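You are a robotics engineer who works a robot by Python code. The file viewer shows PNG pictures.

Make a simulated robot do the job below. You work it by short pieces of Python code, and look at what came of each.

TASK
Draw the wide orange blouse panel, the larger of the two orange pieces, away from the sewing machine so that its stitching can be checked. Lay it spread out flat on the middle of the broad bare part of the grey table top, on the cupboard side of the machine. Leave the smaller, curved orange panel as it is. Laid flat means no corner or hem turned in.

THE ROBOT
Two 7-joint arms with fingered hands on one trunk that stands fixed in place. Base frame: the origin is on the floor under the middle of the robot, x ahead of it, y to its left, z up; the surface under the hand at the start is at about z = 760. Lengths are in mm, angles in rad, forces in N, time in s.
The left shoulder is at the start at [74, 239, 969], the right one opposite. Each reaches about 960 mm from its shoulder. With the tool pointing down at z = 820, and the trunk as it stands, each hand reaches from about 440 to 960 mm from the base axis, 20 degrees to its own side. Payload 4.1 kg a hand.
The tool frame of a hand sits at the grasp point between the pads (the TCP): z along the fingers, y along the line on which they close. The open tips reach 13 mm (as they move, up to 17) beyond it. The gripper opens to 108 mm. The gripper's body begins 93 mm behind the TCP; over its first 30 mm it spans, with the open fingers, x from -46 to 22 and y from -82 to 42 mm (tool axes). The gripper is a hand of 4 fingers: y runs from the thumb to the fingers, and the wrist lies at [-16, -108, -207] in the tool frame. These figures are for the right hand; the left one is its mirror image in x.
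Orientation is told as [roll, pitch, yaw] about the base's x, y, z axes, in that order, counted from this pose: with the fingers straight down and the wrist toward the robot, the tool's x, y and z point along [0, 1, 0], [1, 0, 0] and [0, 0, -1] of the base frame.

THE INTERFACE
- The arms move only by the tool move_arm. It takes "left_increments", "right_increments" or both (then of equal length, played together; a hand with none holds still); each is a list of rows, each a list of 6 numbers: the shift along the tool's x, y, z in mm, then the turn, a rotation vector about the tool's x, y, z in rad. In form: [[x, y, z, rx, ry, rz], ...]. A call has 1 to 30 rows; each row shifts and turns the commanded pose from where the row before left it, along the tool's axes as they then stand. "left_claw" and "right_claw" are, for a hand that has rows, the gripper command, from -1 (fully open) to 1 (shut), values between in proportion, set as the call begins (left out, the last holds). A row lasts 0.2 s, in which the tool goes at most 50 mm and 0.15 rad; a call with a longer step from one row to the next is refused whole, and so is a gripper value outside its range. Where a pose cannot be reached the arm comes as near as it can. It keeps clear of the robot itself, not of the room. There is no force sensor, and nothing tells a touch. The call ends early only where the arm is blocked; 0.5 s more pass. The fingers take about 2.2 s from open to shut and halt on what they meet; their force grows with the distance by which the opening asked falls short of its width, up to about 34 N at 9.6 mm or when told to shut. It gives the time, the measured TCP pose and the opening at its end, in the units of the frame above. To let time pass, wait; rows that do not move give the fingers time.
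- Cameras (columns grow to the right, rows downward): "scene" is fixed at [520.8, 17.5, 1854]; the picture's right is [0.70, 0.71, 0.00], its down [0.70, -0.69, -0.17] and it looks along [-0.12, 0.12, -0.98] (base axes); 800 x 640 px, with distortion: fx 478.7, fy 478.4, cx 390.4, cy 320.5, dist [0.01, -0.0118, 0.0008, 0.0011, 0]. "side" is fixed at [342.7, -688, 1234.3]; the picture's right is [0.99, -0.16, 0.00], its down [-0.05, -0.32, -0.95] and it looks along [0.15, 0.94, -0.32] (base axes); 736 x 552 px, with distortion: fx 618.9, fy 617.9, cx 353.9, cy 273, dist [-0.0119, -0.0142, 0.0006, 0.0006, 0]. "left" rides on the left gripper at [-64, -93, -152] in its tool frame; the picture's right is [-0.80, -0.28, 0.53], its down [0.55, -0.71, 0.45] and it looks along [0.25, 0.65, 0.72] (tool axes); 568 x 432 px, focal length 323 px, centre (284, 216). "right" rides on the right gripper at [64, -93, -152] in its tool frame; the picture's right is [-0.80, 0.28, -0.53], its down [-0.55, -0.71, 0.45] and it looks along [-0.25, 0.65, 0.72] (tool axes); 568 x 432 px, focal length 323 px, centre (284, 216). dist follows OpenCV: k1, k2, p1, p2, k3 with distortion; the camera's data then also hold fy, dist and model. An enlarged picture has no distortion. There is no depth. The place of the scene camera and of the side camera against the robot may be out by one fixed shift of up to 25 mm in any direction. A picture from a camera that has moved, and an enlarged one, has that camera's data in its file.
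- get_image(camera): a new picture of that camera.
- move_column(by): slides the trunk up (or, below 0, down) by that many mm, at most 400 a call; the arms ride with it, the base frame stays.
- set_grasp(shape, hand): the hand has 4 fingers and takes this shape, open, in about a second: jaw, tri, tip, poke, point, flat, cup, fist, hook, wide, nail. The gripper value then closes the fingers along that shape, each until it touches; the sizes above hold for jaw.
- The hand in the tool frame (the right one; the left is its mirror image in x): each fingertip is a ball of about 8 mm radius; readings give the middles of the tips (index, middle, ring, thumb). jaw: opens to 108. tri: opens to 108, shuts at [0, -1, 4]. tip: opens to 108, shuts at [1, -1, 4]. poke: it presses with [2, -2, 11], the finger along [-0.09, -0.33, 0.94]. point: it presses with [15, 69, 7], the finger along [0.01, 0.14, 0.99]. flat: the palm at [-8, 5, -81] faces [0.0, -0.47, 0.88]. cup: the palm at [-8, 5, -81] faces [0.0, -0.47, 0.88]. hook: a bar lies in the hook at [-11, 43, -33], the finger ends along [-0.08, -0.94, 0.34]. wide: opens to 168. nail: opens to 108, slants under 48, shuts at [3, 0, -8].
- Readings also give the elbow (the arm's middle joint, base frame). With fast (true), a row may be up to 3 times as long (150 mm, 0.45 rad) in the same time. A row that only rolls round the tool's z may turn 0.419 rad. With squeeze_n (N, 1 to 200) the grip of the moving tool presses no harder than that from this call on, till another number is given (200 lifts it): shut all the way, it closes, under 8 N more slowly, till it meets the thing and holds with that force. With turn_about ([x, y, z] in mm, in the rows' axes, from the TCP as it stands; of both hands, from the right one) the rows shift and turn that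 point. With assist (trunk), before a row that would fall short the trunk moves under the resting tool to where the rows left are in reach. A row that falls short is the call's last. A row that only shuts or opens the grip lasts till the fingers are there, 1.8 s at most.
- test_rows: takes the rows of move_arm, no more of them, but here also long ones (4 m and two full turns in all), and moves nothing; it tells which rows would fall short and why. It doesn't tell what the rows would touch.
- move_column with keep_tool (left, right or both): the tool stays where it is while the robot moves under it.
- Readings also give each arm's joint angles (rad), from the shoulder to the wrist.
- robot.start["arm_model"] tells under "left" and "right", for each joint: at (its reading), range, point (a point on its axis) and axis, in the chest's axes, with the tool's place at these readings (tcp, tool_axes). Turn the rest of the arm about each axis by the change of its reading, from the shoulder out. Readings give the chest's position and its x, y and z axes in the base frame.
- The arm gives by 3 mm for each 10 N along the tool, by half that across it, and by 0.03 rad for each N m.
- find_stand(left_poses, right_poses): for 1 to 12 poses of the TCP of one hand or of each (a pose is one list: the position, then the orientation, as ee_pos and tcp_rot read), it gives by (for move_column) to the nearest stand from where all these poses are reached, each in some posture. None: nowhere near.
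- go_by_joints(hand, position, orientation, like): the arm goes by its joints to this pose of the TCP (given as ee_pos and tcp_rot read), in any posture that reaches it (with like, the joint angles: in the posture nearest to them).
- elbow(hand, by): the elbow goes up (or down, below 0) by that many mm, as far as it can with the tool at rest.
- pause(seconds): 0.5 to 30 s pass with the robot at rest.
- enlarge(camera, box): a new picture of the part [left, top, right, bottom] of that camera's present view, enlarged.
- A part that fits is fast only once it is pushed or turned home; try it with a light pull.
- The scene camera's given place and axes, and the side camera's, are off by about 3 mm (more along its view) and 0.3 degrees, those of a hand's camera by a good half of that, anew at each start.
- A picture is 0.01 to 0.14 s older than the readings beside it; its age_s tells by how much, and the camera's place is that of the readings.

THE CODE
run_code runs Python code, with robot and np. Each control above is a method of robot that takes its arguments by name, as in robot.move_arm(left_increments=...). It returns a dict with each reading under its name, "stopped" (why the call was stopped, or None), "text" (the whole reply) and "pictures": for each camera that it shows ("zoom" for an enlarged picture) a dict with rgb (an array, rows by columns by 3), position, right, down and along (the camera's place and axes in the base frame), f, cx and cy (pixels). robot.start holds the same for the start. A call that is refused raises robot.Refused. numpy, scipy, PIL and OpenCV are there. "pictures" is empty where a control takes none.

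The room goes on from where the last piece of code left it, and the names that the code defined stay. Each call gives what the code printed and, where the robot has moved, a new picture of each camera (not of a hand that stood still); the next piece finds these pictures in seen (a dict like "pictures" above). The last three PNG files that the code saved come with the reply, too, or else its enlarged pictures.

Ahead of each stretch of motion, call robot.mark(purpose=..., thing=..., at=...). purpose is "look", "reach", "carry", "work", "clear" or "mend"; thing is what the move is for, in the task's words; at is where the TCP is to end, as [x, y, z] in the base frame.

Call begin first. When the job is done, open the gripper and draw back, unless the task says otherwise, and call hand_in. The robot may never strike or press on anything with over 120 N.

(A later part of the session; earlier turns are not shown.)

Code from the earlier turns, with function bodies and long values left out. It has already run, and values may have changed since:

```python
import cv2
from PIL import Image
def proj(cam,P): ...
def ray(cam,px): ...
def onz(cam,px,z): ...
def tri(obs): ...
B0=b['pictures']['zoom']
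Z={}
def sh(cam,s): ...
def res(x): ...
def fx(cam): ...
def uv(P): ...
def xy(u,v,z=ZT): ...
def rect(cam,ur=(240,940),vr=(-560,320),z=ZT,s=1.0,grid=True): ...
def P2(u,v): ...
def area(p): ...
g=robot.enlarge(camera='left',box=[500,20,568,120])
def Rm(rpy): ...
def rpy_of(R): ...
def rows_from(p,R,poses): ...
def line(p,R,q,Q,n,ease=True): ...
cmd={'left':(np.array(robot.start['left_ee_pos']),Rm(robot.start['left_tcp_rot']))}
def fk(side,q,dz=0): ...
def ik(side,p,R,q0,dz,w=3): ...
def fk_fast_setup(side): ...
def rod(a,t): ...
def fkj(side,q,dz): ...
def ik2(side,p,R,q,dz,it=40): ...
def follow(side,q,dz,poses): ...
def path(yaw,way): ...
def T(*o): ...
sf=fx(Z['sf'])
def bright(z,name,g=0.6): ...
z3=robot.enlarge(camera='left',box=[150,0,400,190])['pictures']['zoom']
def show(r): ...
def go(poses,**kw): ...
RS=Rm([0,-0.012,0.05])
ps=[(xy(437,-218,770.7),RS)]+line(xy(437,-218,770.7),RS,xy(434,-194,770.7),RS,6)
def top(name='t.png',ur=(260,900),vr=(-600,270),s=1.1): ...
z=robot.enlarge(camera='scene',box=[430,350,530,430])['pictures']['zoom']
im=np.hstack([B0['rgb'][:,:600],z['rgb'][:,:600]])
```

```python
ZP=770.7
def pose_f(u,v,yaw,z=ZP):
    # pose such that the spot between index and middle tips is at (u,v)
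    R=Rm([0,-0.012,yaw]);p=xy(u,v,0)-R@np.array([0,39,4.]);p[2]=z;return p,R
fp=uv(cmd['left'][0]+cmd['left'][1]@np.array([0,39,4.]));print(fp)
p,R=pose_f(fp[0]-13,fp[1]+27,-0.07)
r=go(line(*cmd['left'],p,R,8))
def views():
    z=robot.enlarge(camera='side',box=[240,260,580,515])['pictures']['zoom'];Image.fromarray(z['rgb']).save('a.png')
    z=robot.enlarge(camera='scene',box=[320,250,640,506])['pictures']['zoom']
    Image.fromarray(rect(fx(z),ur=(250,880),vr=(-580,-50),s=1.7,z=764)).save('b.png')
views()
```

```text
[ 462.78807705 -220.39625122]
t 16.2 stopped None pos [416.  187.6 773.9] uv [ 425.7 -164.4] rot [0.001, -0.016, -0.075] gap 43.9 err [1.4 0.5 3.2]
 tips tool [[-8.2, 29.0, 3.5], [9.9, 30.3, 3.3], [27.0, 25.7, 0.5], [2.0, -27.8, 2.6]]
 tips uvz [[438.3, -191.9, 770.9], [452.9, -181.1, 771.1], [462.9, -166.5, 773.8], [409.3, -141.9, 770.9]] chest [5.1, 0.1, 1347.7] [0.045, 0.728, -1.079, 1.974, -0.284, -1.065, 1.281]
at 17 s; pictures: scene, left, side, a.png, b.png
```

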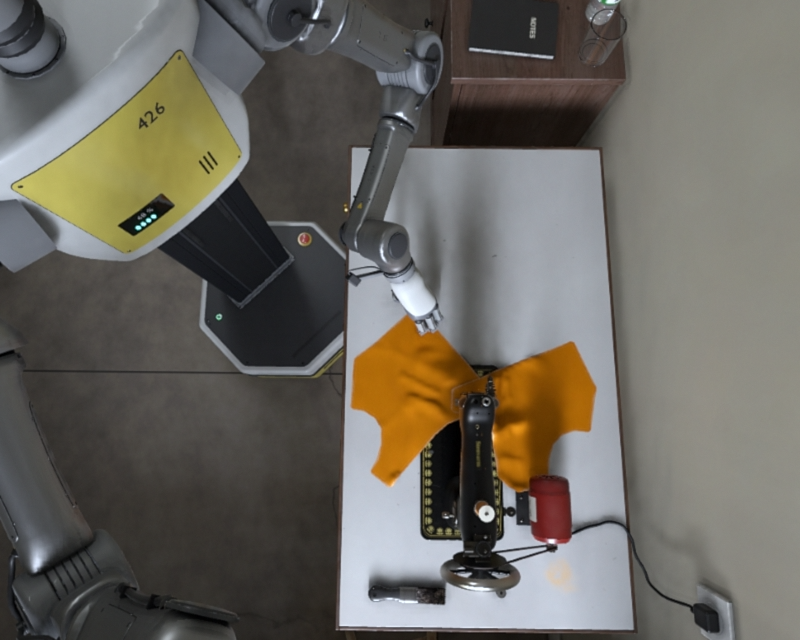

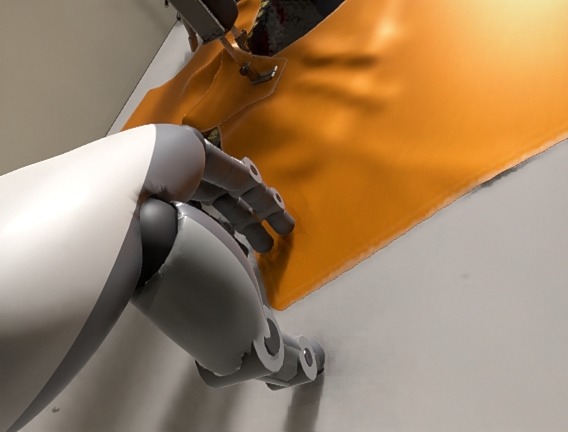

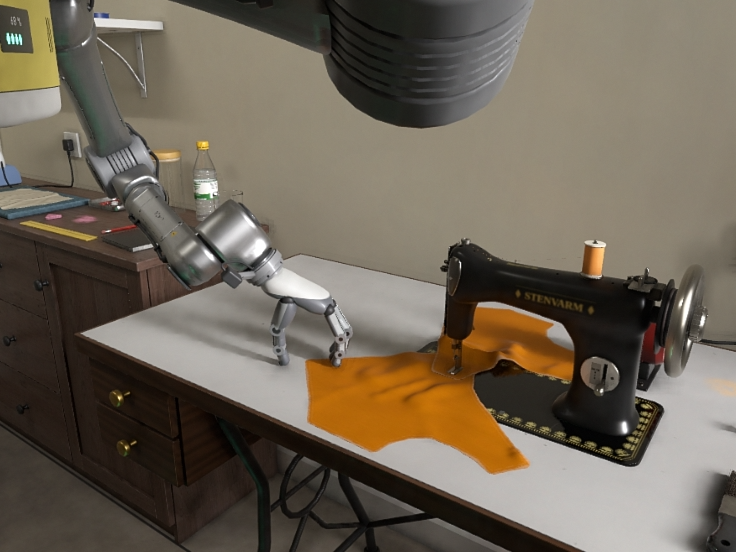

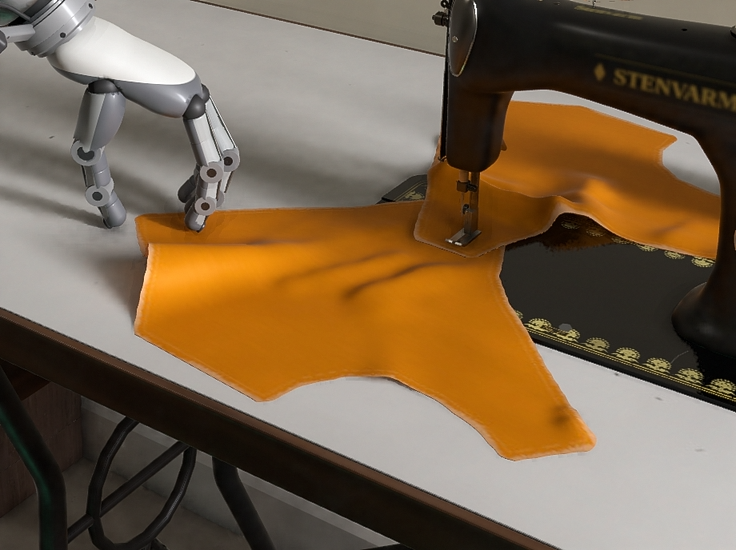

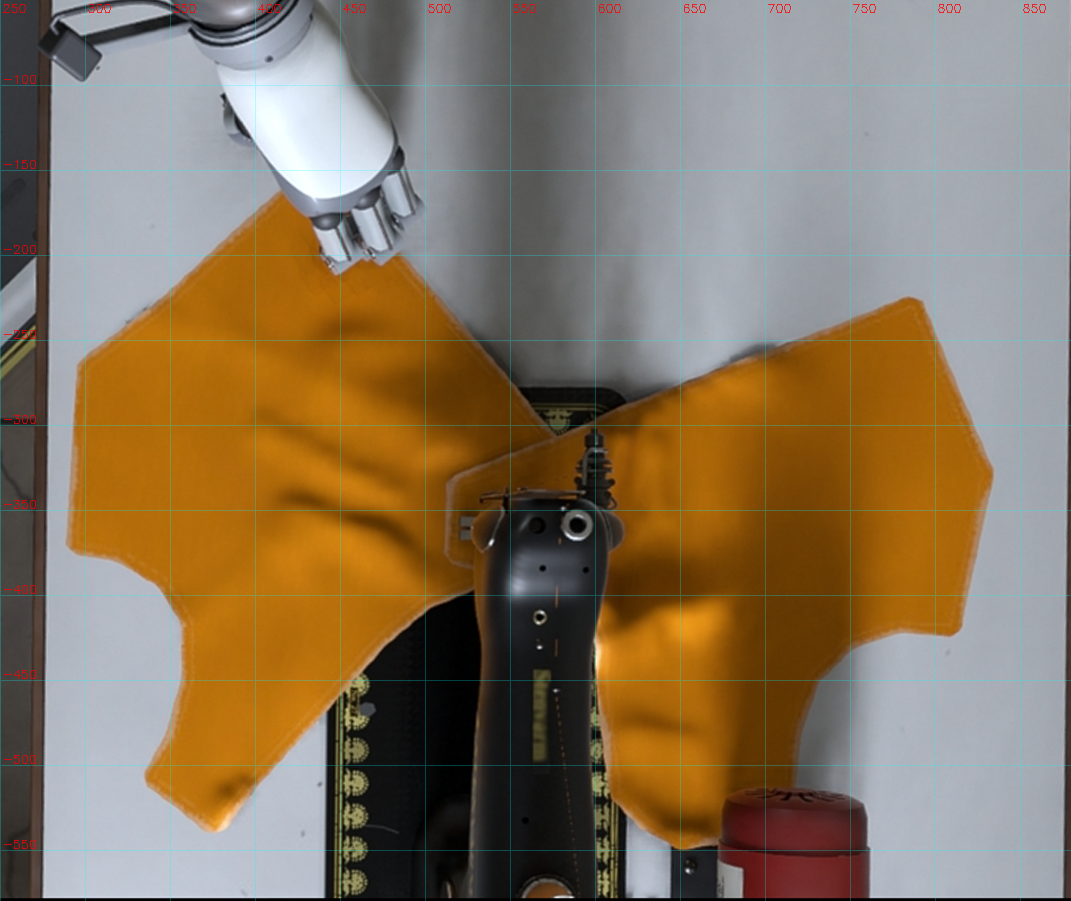

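```python
S3=dict(seen)
print('lever tip');T((sf,(393,121)),(z3,(229,277)),(g['pictures']['zoom'],(478,248)))
T((z3,(229,277)),(g['pictures']['zoom'],(478,248)))
print('bed corner');T((fx(Z['sf2']),(43,256)),(fx(Z['b2']),(343,117)))
print('plate');T((fx(Z['sf2']),(80,269)),(fx(Z['b2']),(343,166)))
z=robot.enlarge(camera='left',box=[160,0,330,150])['pictures']['zoom'];Z['lf3']=z
Image.fromarray(cv2.resize((255*(z['rgb']/255.)**0.6).astype(np.uint8),None,fx=1.6,fy=1.6,interpolation=cv2.INTER_CUBIC)).save('a.png')
z=robot.enlarge(camera='side',box=[465,340,545,400])['pictures']['zoom'];bright(z,'b.png',0.5)
z=robot.enlarge(camera='side',box=[400,225,560,345])['pictures']['zoom'];bright(z,'c.png',0.5)
```

```text
lever tip
[673.3 164.4 815.5] [ 589.9 -363.8] [array([-19.2,   7.9]), array([ 3.1, -4.5]), array([-15.1,  -6.4])]
[666.3 165.6 818.5] [ 585.8 -358. ] [array([0.2, 1. ]), array([ 0.3, -1.4])]
bed corner
[594.6 204.4 765.9] [ 563.1 -279.7] [array([-8.3, -0.3]), array([4. , 6.9])]
plate
[603.2 194.7 766. ] [ 562.2 -292.6] [array([-5.1, -0.1]), array([2.3, 4.2])]
at 17 s; pictures: a.png, b.png, c.png
```

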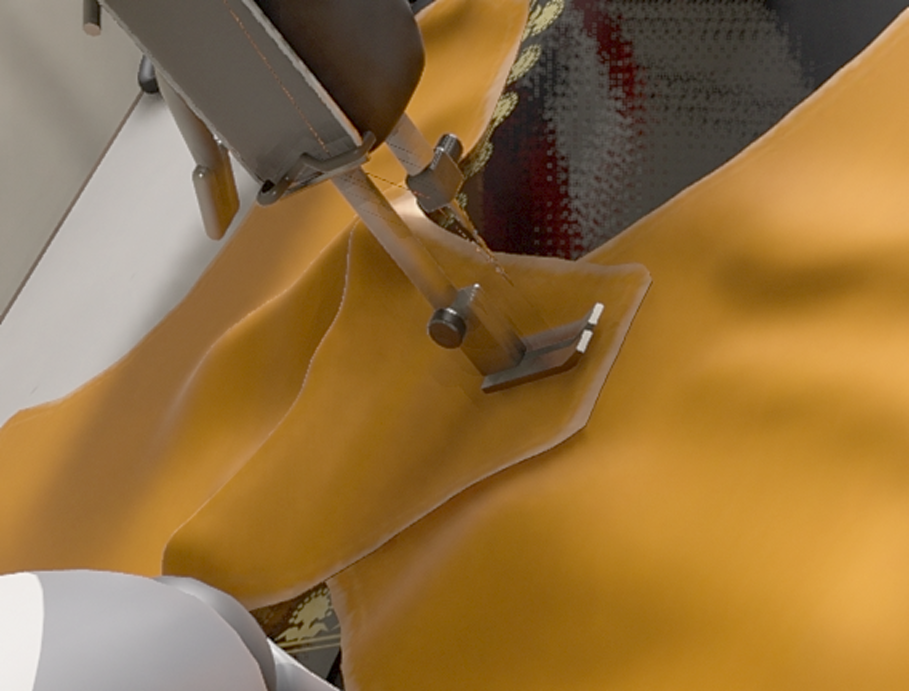

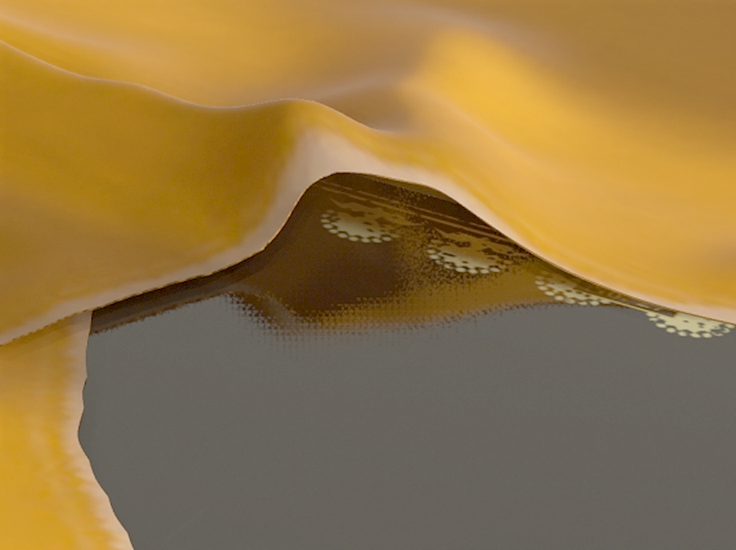

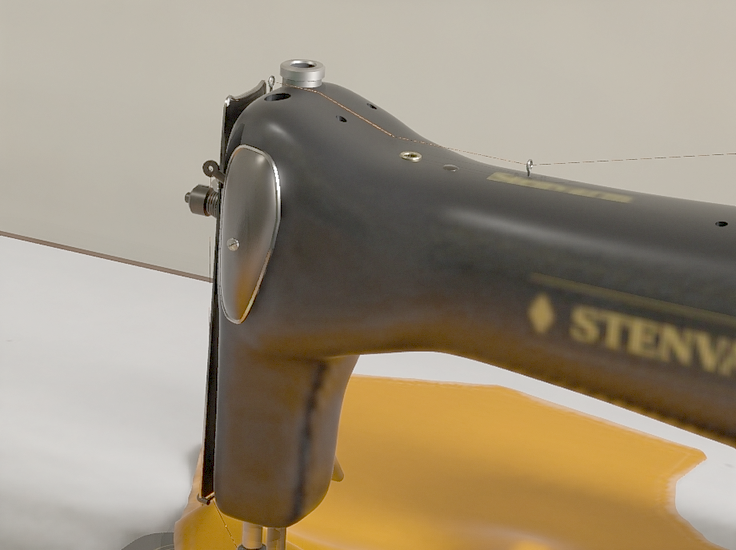

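```python
L=robot.get_image(camera='left');print(L['text'])
Lc=L['pictures']['left']
print(uv(onz(Lc,[(279,310),(567,138),(222,145)],761.5)).round(1))
z=robot.enlarge(camera='side',box=[260,310,420,430])['pictures']['zoom']
```

```text
taken
[[ 434.8 -148.9]
 [ 305.2 -258.4]
 [ 562.8 -286.5]]
at 17 s; pictures: 056_zoom.png
```

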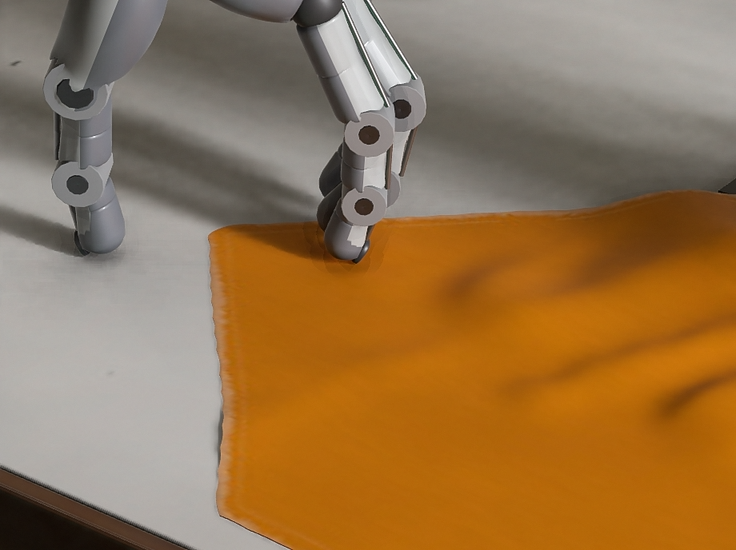

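```python
robot.mark(purpose='mend',thing='wide orange blouse panel',at=[float(x) for x in xy(450,-215.5,773).round()])
p0,Ra=cmd['left'];RP=Rm([0,-0.004,-0.23]);p1=xy(450,-215.5,771)
base_=line(p0,Ra,p1,RP,4,False)
ps=[(p0+[0,0,12],Ra)]+[(p+[0,0,h],R) for (p,R),h in zip(base_,(17,18,17,13))]+[(p1+[0,0,6],RP),(p1+[0,0,2],RP),(p1,RP)]
r=go(ps,left_claw=0.06)
z=robot.enlarge(camera='side',box=[280,310,440,430])['pictures']['zoom']
```

```text
t 18.8 stopped None pos [470.7 169.6 772.4] uv [ 451.3 -216. ] rot [-0.003, -0.005, -0.228] gap 50.1 err [1.3 0.6 1.4]
 tips tool [[-8.4, 32.1, 3.8], [8.4, 32.0, 4.6], [27.0, 33.1, -0.1], [2.7, -34.5, 3.5]]
 tips uvz [[460.9, -247.8, 768.8], [475.2, -238.9, 767.9], [491.6, -230.1, 772.6], [435.6, -185.2, 768.7]] chest [5.3, 0.1, 1347.9] [0.204, 0.726, -1.112, 1.89, -0.112, -0.965, 1.152]
at 19 s; pictures: scene, left, side, 058_zoom.png
```

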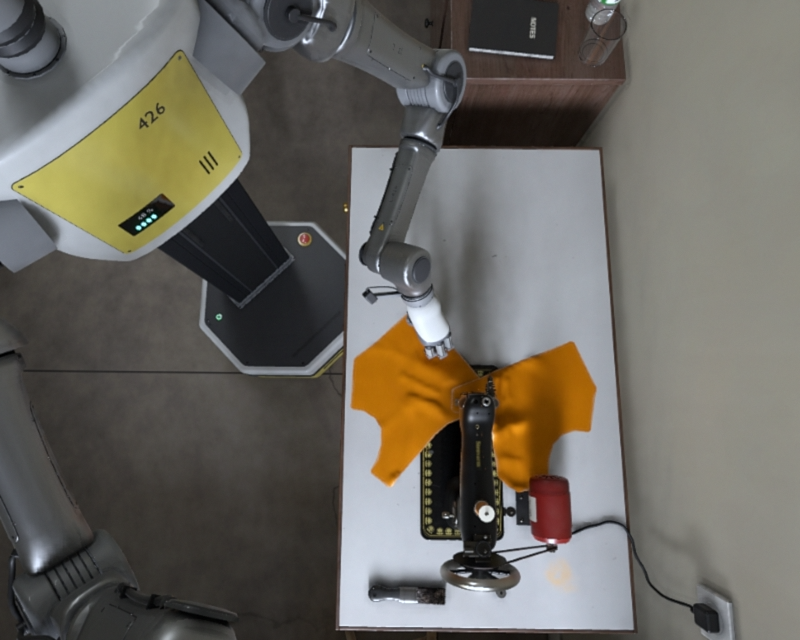

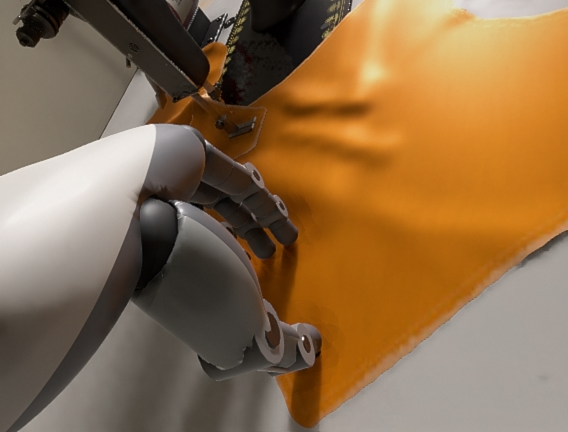

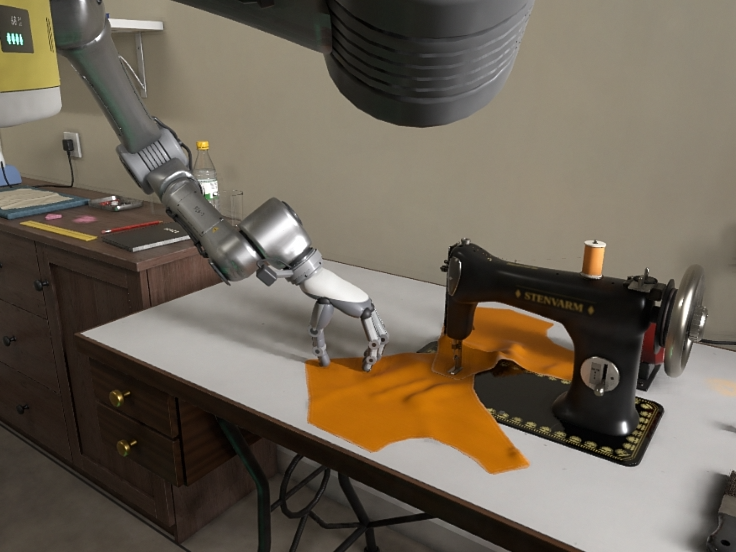

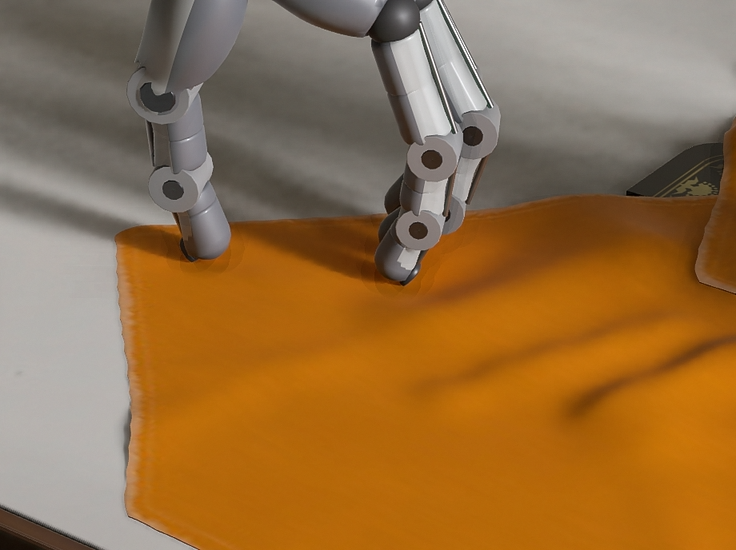

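```python
p0,Ra=cmd['left'];d=Ra[:,1].copy();d[2]=0
p1=p0+15*d
r=go(line(p0,Ra,p1,Ra,5,False)+[(p1,Ra)]*3,left_claw=1.0)
z=robot.enlarge(camera='side',box=[280,310,440,430])['pictures']['zoom']
z=robot.enlarge(camera='left',box=[200,180,420,400])['pictures']['zoom']
```

```text
t 20.9 stopped None pos [486.1 165.3 774.1] uv [ 459.1 -230. ] rot [-0.004, -0.009, -0.228] gap 0.1 err [ 2.  -0.3  3.1]
 tips tool [[-9.0, 5.0, 5.4], [10.3, 6.1, 5.3], [26.9, 2.6, 1.0], [0.2, -12.0, 4.7]]
 tips uvz [[454.0, -239.0, 768.8], [471.0, -229.8, 768.8], [483.4, -218.1, 773.0], [453.0, -219.7, 769.3]] chest [5.5, -0.1, 1347.8] [0.23, 0.71, -1.107, 1.864, -0.087, -0.96, 1.141]
at 21 s; pictures: scene, left, side, 061_zoom.png, 062_zoom.png
```

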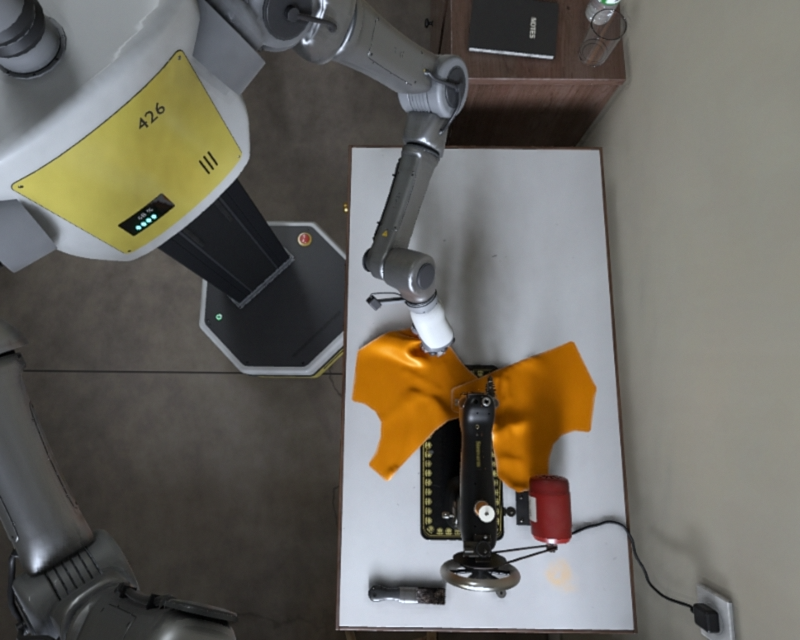

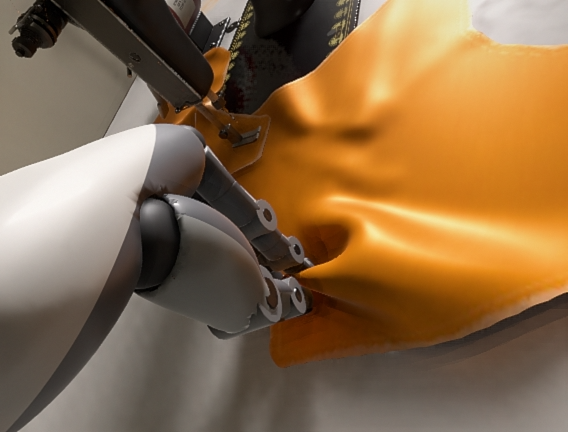

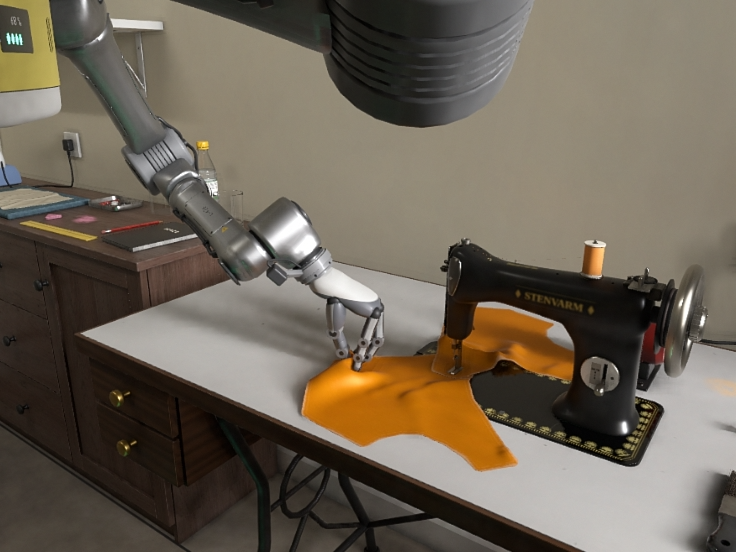

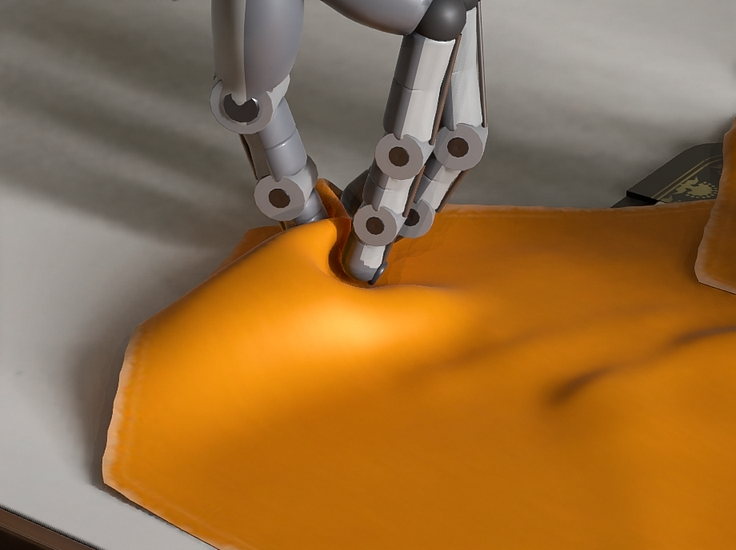

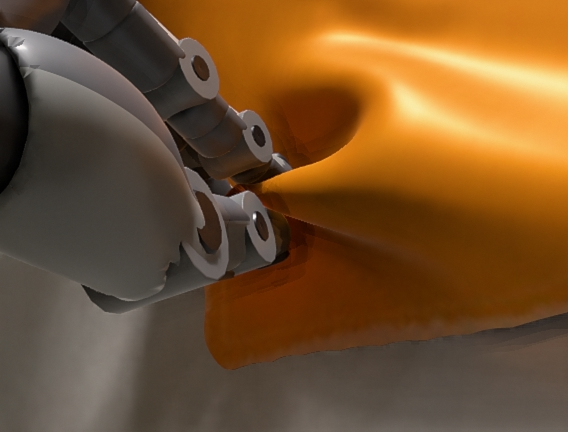

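```python
robot.mark(purpose='work',thing='wide orange blouse panel',at=[float(x) for x in xy(432,-160,780).round()])
p0,Ra=cmd['left'];print(uv(p0))
p1=xy(449,-208,780)
r=go([(p0+[0,0,5],Ra)]+line(p0+[0,0,5],Ra,p1,Ra,8,False)+[(p1,Ra)]*2)
def views2():
    z=robot.enlarge(camera='side',box=[300,300,540,480])['pictures']['zoom'];bright(z,'a.png',0.8)
    z=robot.enlarge(camera='scene',box=[320,250,640,506])['pictures']['zoom']
    Image.fromarray(rect(fx(z),ur=(250,880),vr=(-580,-50),s=1.7,z=764)).save('b.png')
    z=robot.enlarge(camera='left',box=[150,30,450,380])['pictures']['zoom'];bright(z,'c.png',0.7)
views2()
```

```text
[ 457.83467307 -228.30462038]
t 23.9 stopped None pos [464.5 174.5 780.5] uv [ 450.4 -208.1] rot [0.0, -0.006, -0.229] gap 0.1 err [1.1 0.9 0.5]
 tips tool [[-9.7, 3.1, 5.1], [8.4, 1.6, 5.0], [26.9, 1.1, 0.2], [-0.6, -8.1, 2.4]]
 tips uvz [[443.8, -215.9, 775.4], [458.5, -205.1, 775.5], [474.0, -195.0, 780.3], [445.7, -201.5, 778.1]] chest [4.3, 0.9, 1348.0] [0.199, 0.752, -1.117, 1.927, -0.113, -0.979, 1.162]
at 25 s; pictures: scene, left, side, a.png, b.png, c.png
```

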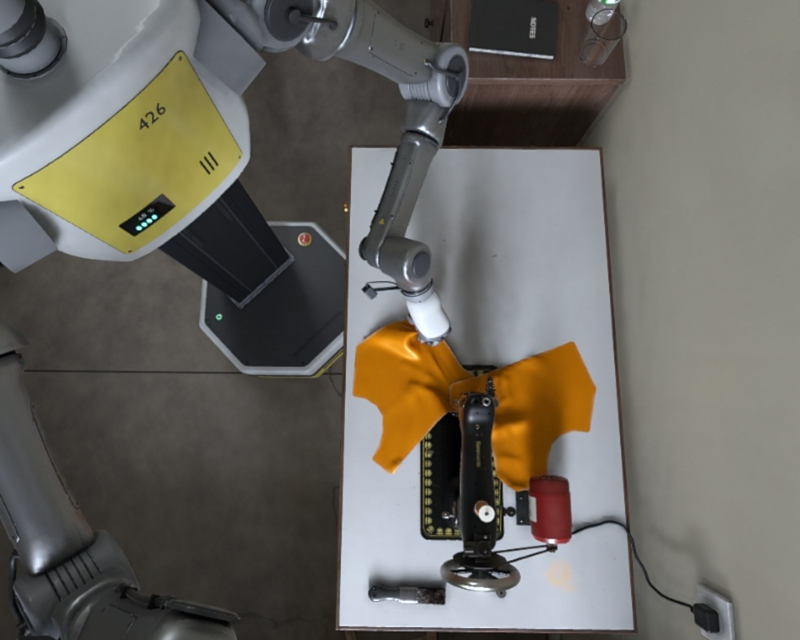

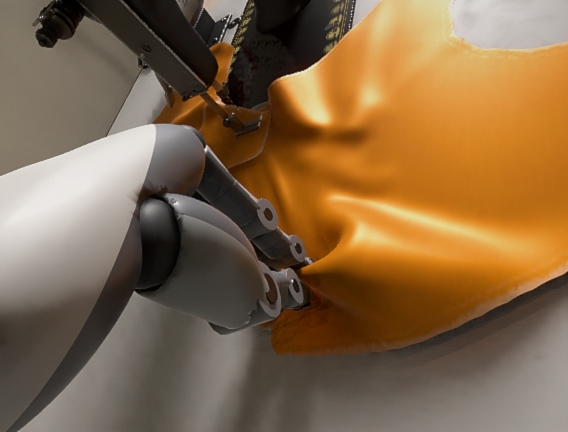

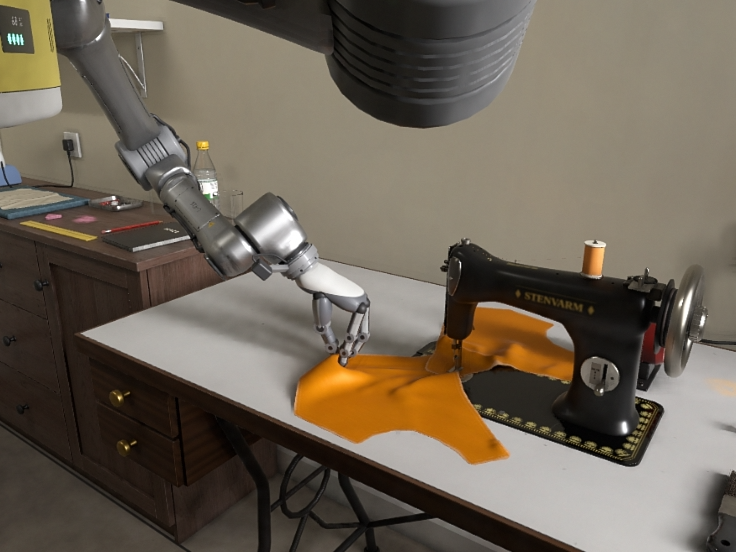

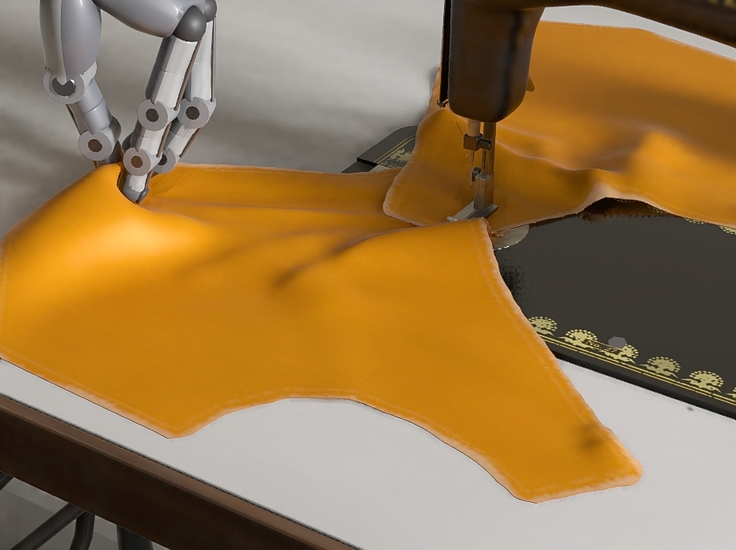

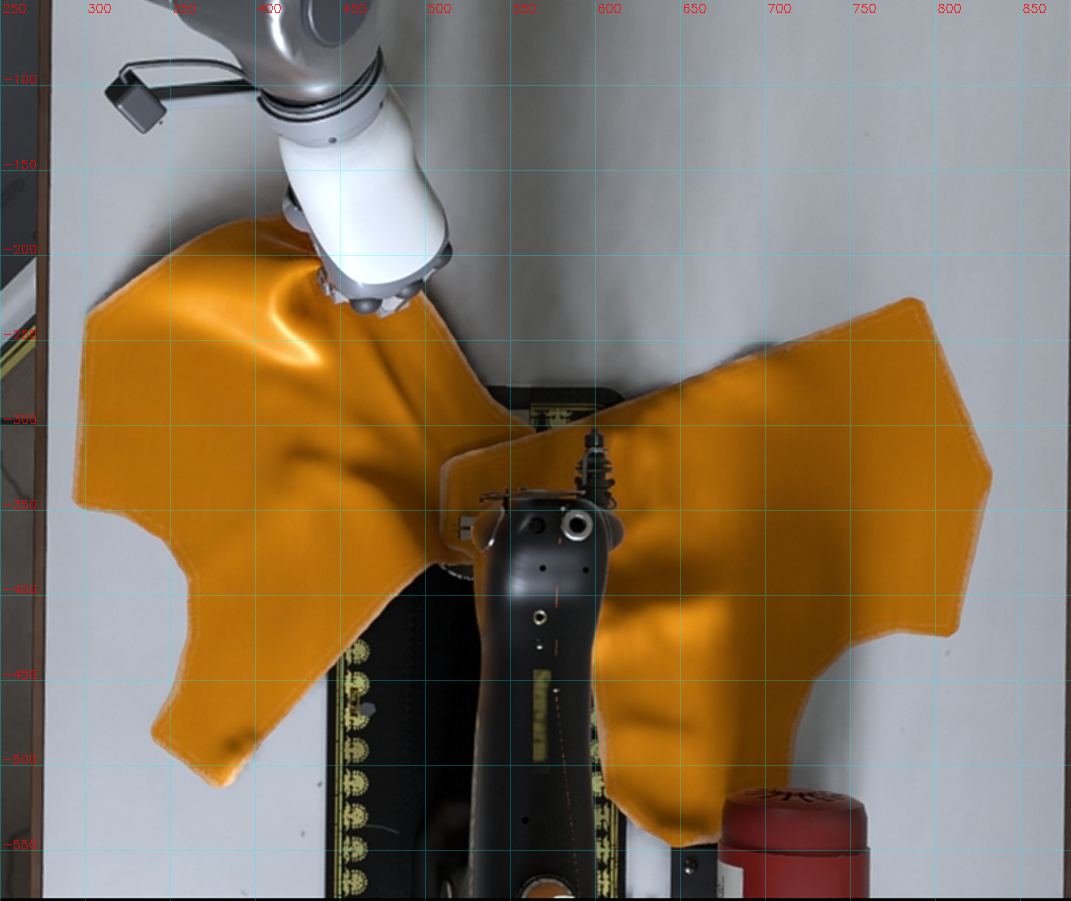

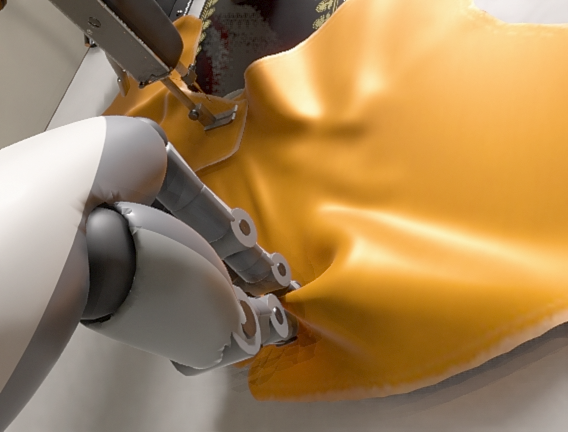

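```python
p0,Ra=cmd['left']
p1=xy(444,-194,779)
r=go(line(p0,Ra,p1,Ra,7,False)+[(p1,Ra)]*2)
def views3():
    z=robot.enlarge(camera='side',box=[390,320,530,425])['pictures']['zoom'];bright(z,'a.png',0.7)
    z=robot.enlarge(camera='scene',box=[320,250,640,506])['pictures']['zoom']
    Image.fromarray(rect(fx(z),ur=(250,880),vr=(-580,-50),s=1.7,z=764)).save('b.png')
    z=robot.enlarge(camera='left',box=[150,40,350,192])['pictures']['zoom'];bright(z,'c.png',0.6)
views3()
```

```text
t 31.0 stopped None pos [449.6 180.4 779. ] uv [ 444.2 -193.4] rot [-0.001, -0.006, -0.229] gap 0.1 err [-0.3  0.6  0. ]
 tips tool [[-9.7, 3.1, 5.1], [8.4, 1.6, 5.0], [26.9, 1.1, 0.2], [-1.5, -7.4, 2.5]]
 tips uvz [[437.5, -201.1, 773.9], [452.2, -190.4, 774.0], [467.7, -180.3, 778.8], [439.0, -187.9, 776.5]] chest [4.1, 1.0, 1348.0] [0.164, 0.77, -1.112, 1.951, -0.138, -0.974, 1.166]
at 32 s; pictures: scene, left, side, a.png, b.png, c.png
```

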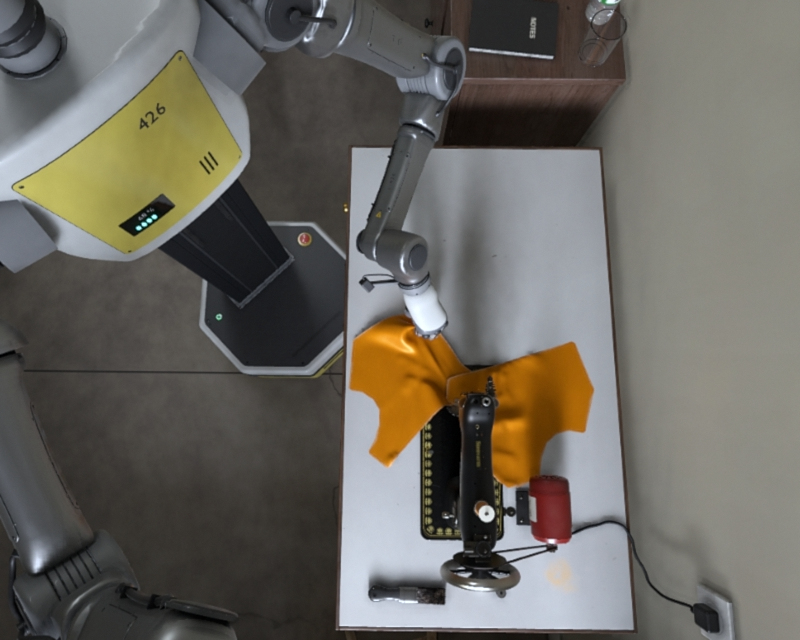

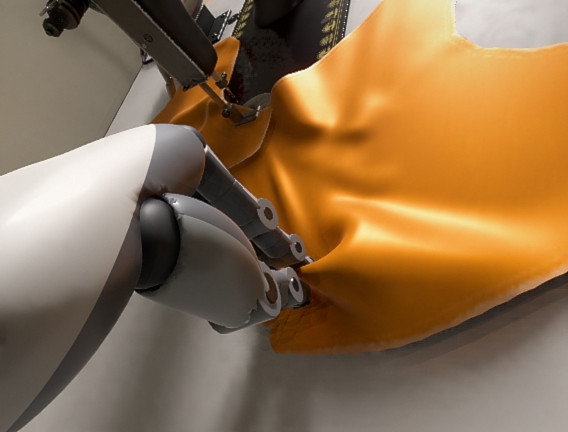

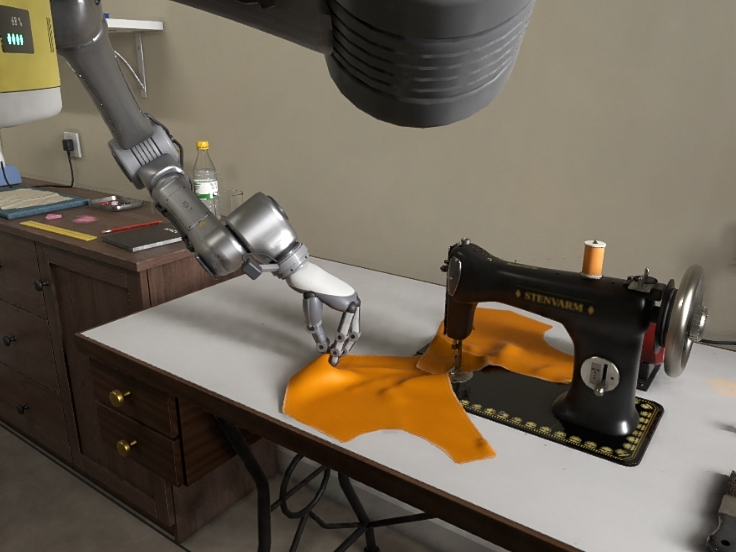

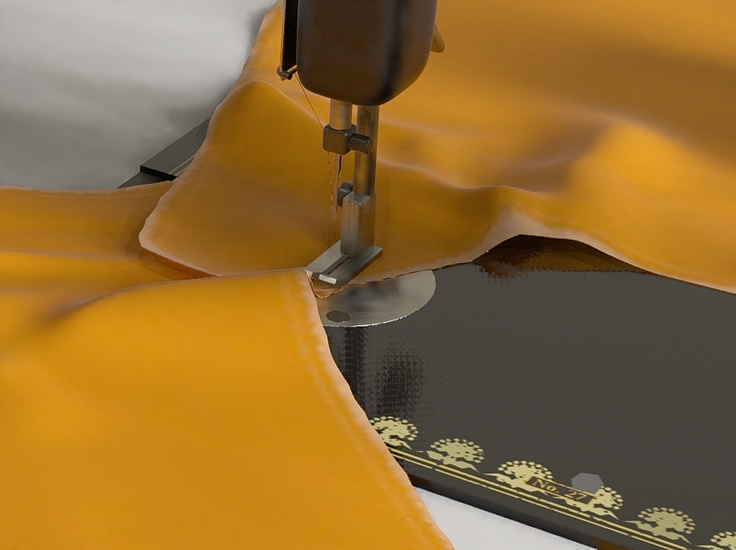

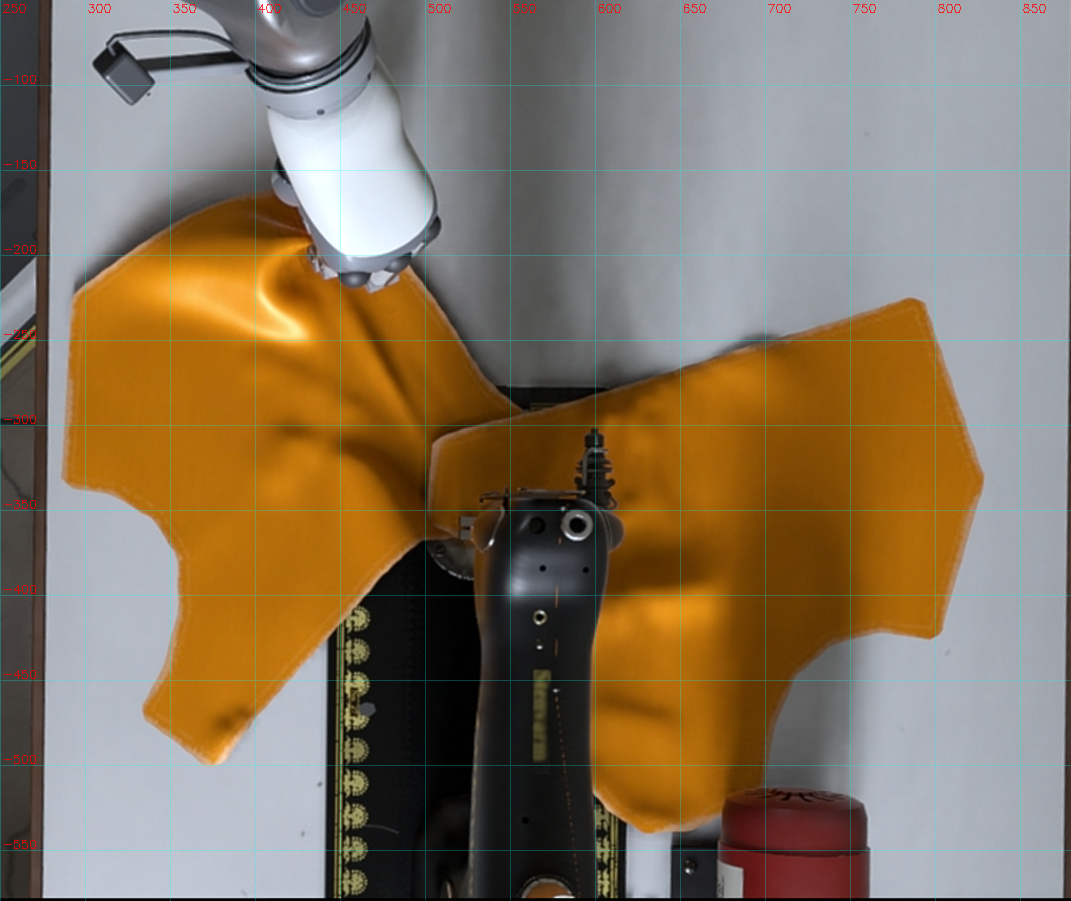

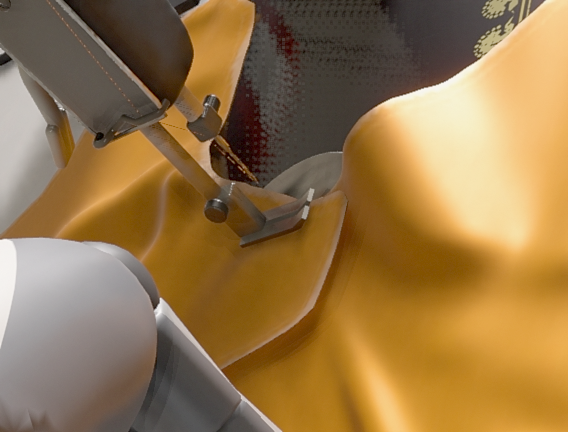

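```python
p0,Ra=cmd['left']
p1=xy(453,-181,779)
r=go(line(p0,Ra,p1,Ra,6,False)+[(p1,Ra)]*1)
views3()
```

```text
t 37.7 stopped None pos [448.  194.6 780.2] uv [ 453.2 -182.3] rot [-0.001, -0.006, -0.229] gap 0.1 err [ 1.  -0.8  1.2]
 tips tool [[-9.8, 4.0, 4.9], [8.5, 3.0, 5.8], [26.9, 1.1, 0.2], [-1.9, -6.8, 3.3]]
 tips uvz [[446.9, -190.8, 775.3], [462.0, -180.4, 774.4], [476.7, -169.2, 780.0], [448.0, -177.5, 776.9]] chest [4.0, 1.0, 1348.0] [0.147, 0.801, -1.098, 1.958, -0.134, -0.944, 1.164]
at 39 s; pictures: scene, left, side, a.png, b.png, c.png
```

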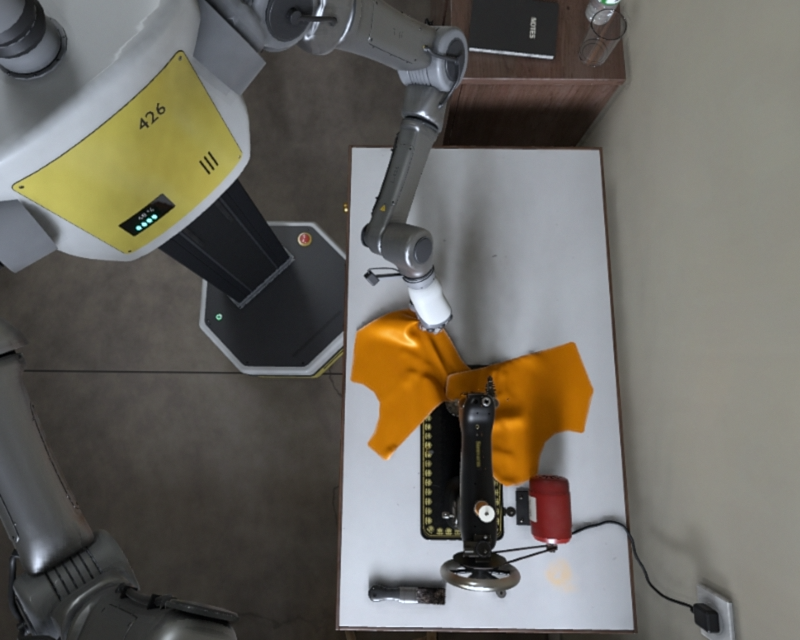

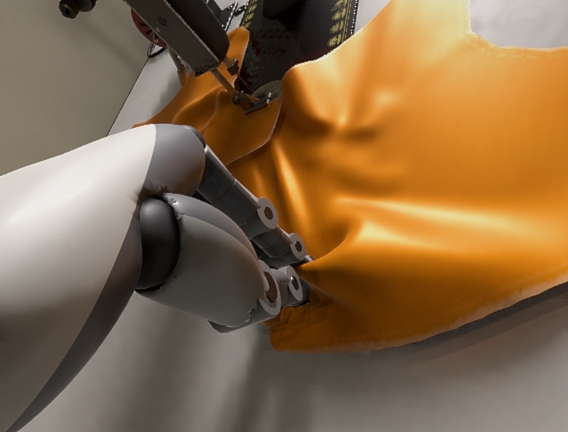

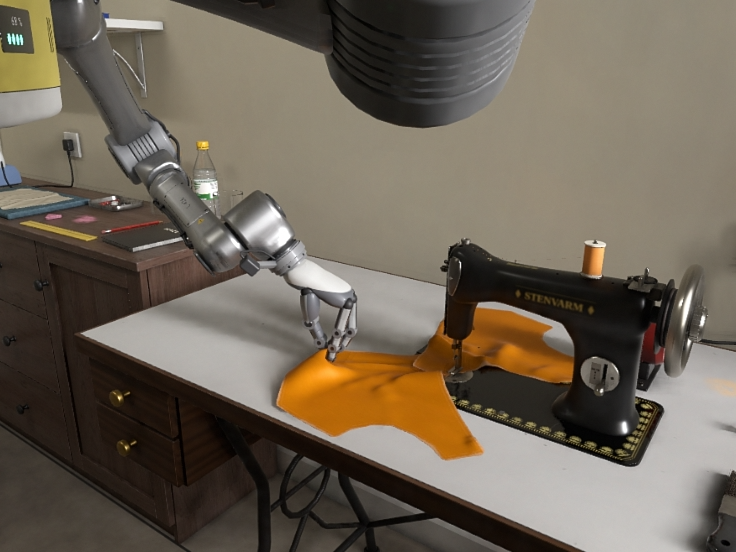

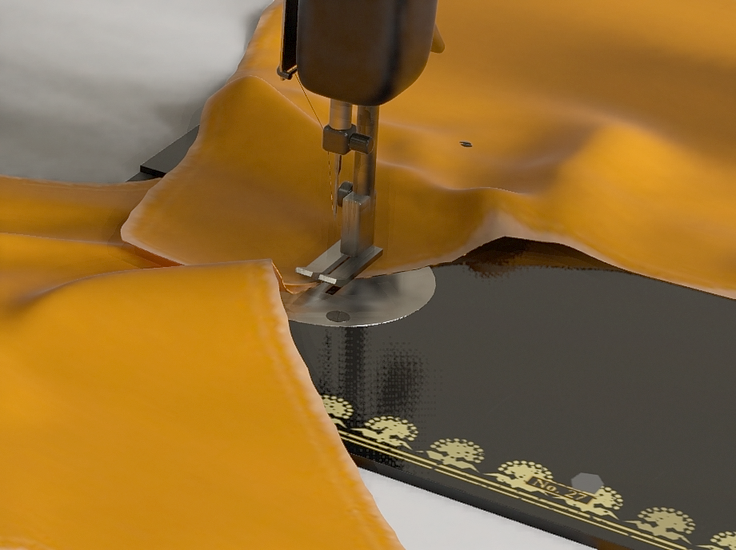

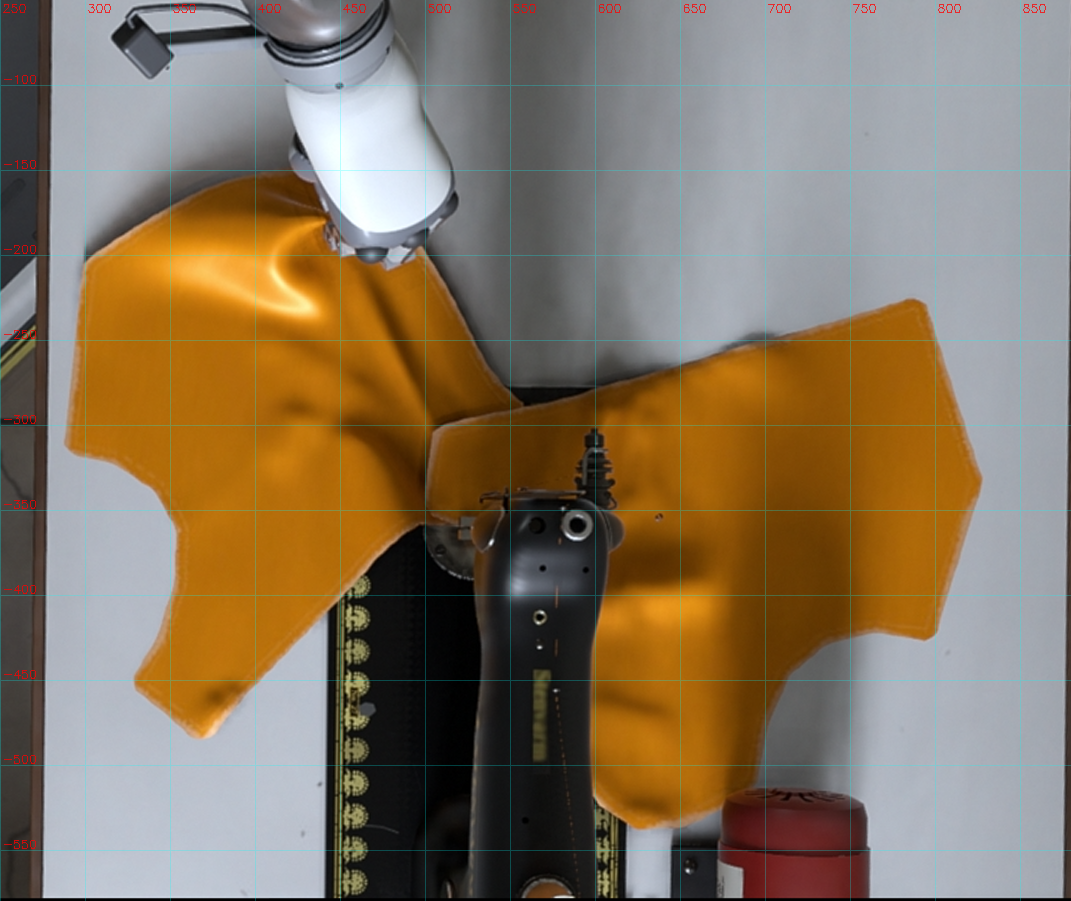

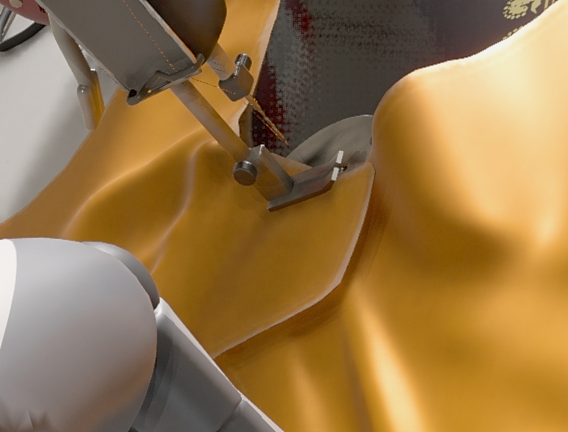

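```python
p0,Ra=cmd['left']
p1=xy(456,-169,779)
r=go(line(p0,Ra,p1,Ra,6,False)+[(p1,Ra)]*1)
views3()
```

```text
t 44.3 stopped None pos [441.1 207.4 778.5] uv [ 457.4 -168.4] rot [-0.001, -0.004, -0.229] gap 0.1 err [ 0.5  1.5 -0.5]
 tips tool [[-10.9, 3.7, 4.8], [8.5, 3.0, 5.8], [26.9, 1.1, 0.2], [-1.9, -5.0, 2.3]]
 tips uvz [[450.1, -177.2, 773.7], [466.3, -166.5, 772.7], [480.9, -155.2, 778.3], [453.2, -165.1, 776.2]] chest [3.9, 1.1, 1348.0] [0.126, 0.826, -1.089, 1.967, -0.14, -0.923, 1.166]
at 46 s; pictures: scene, left, side, a.png, b.png, c.png
```

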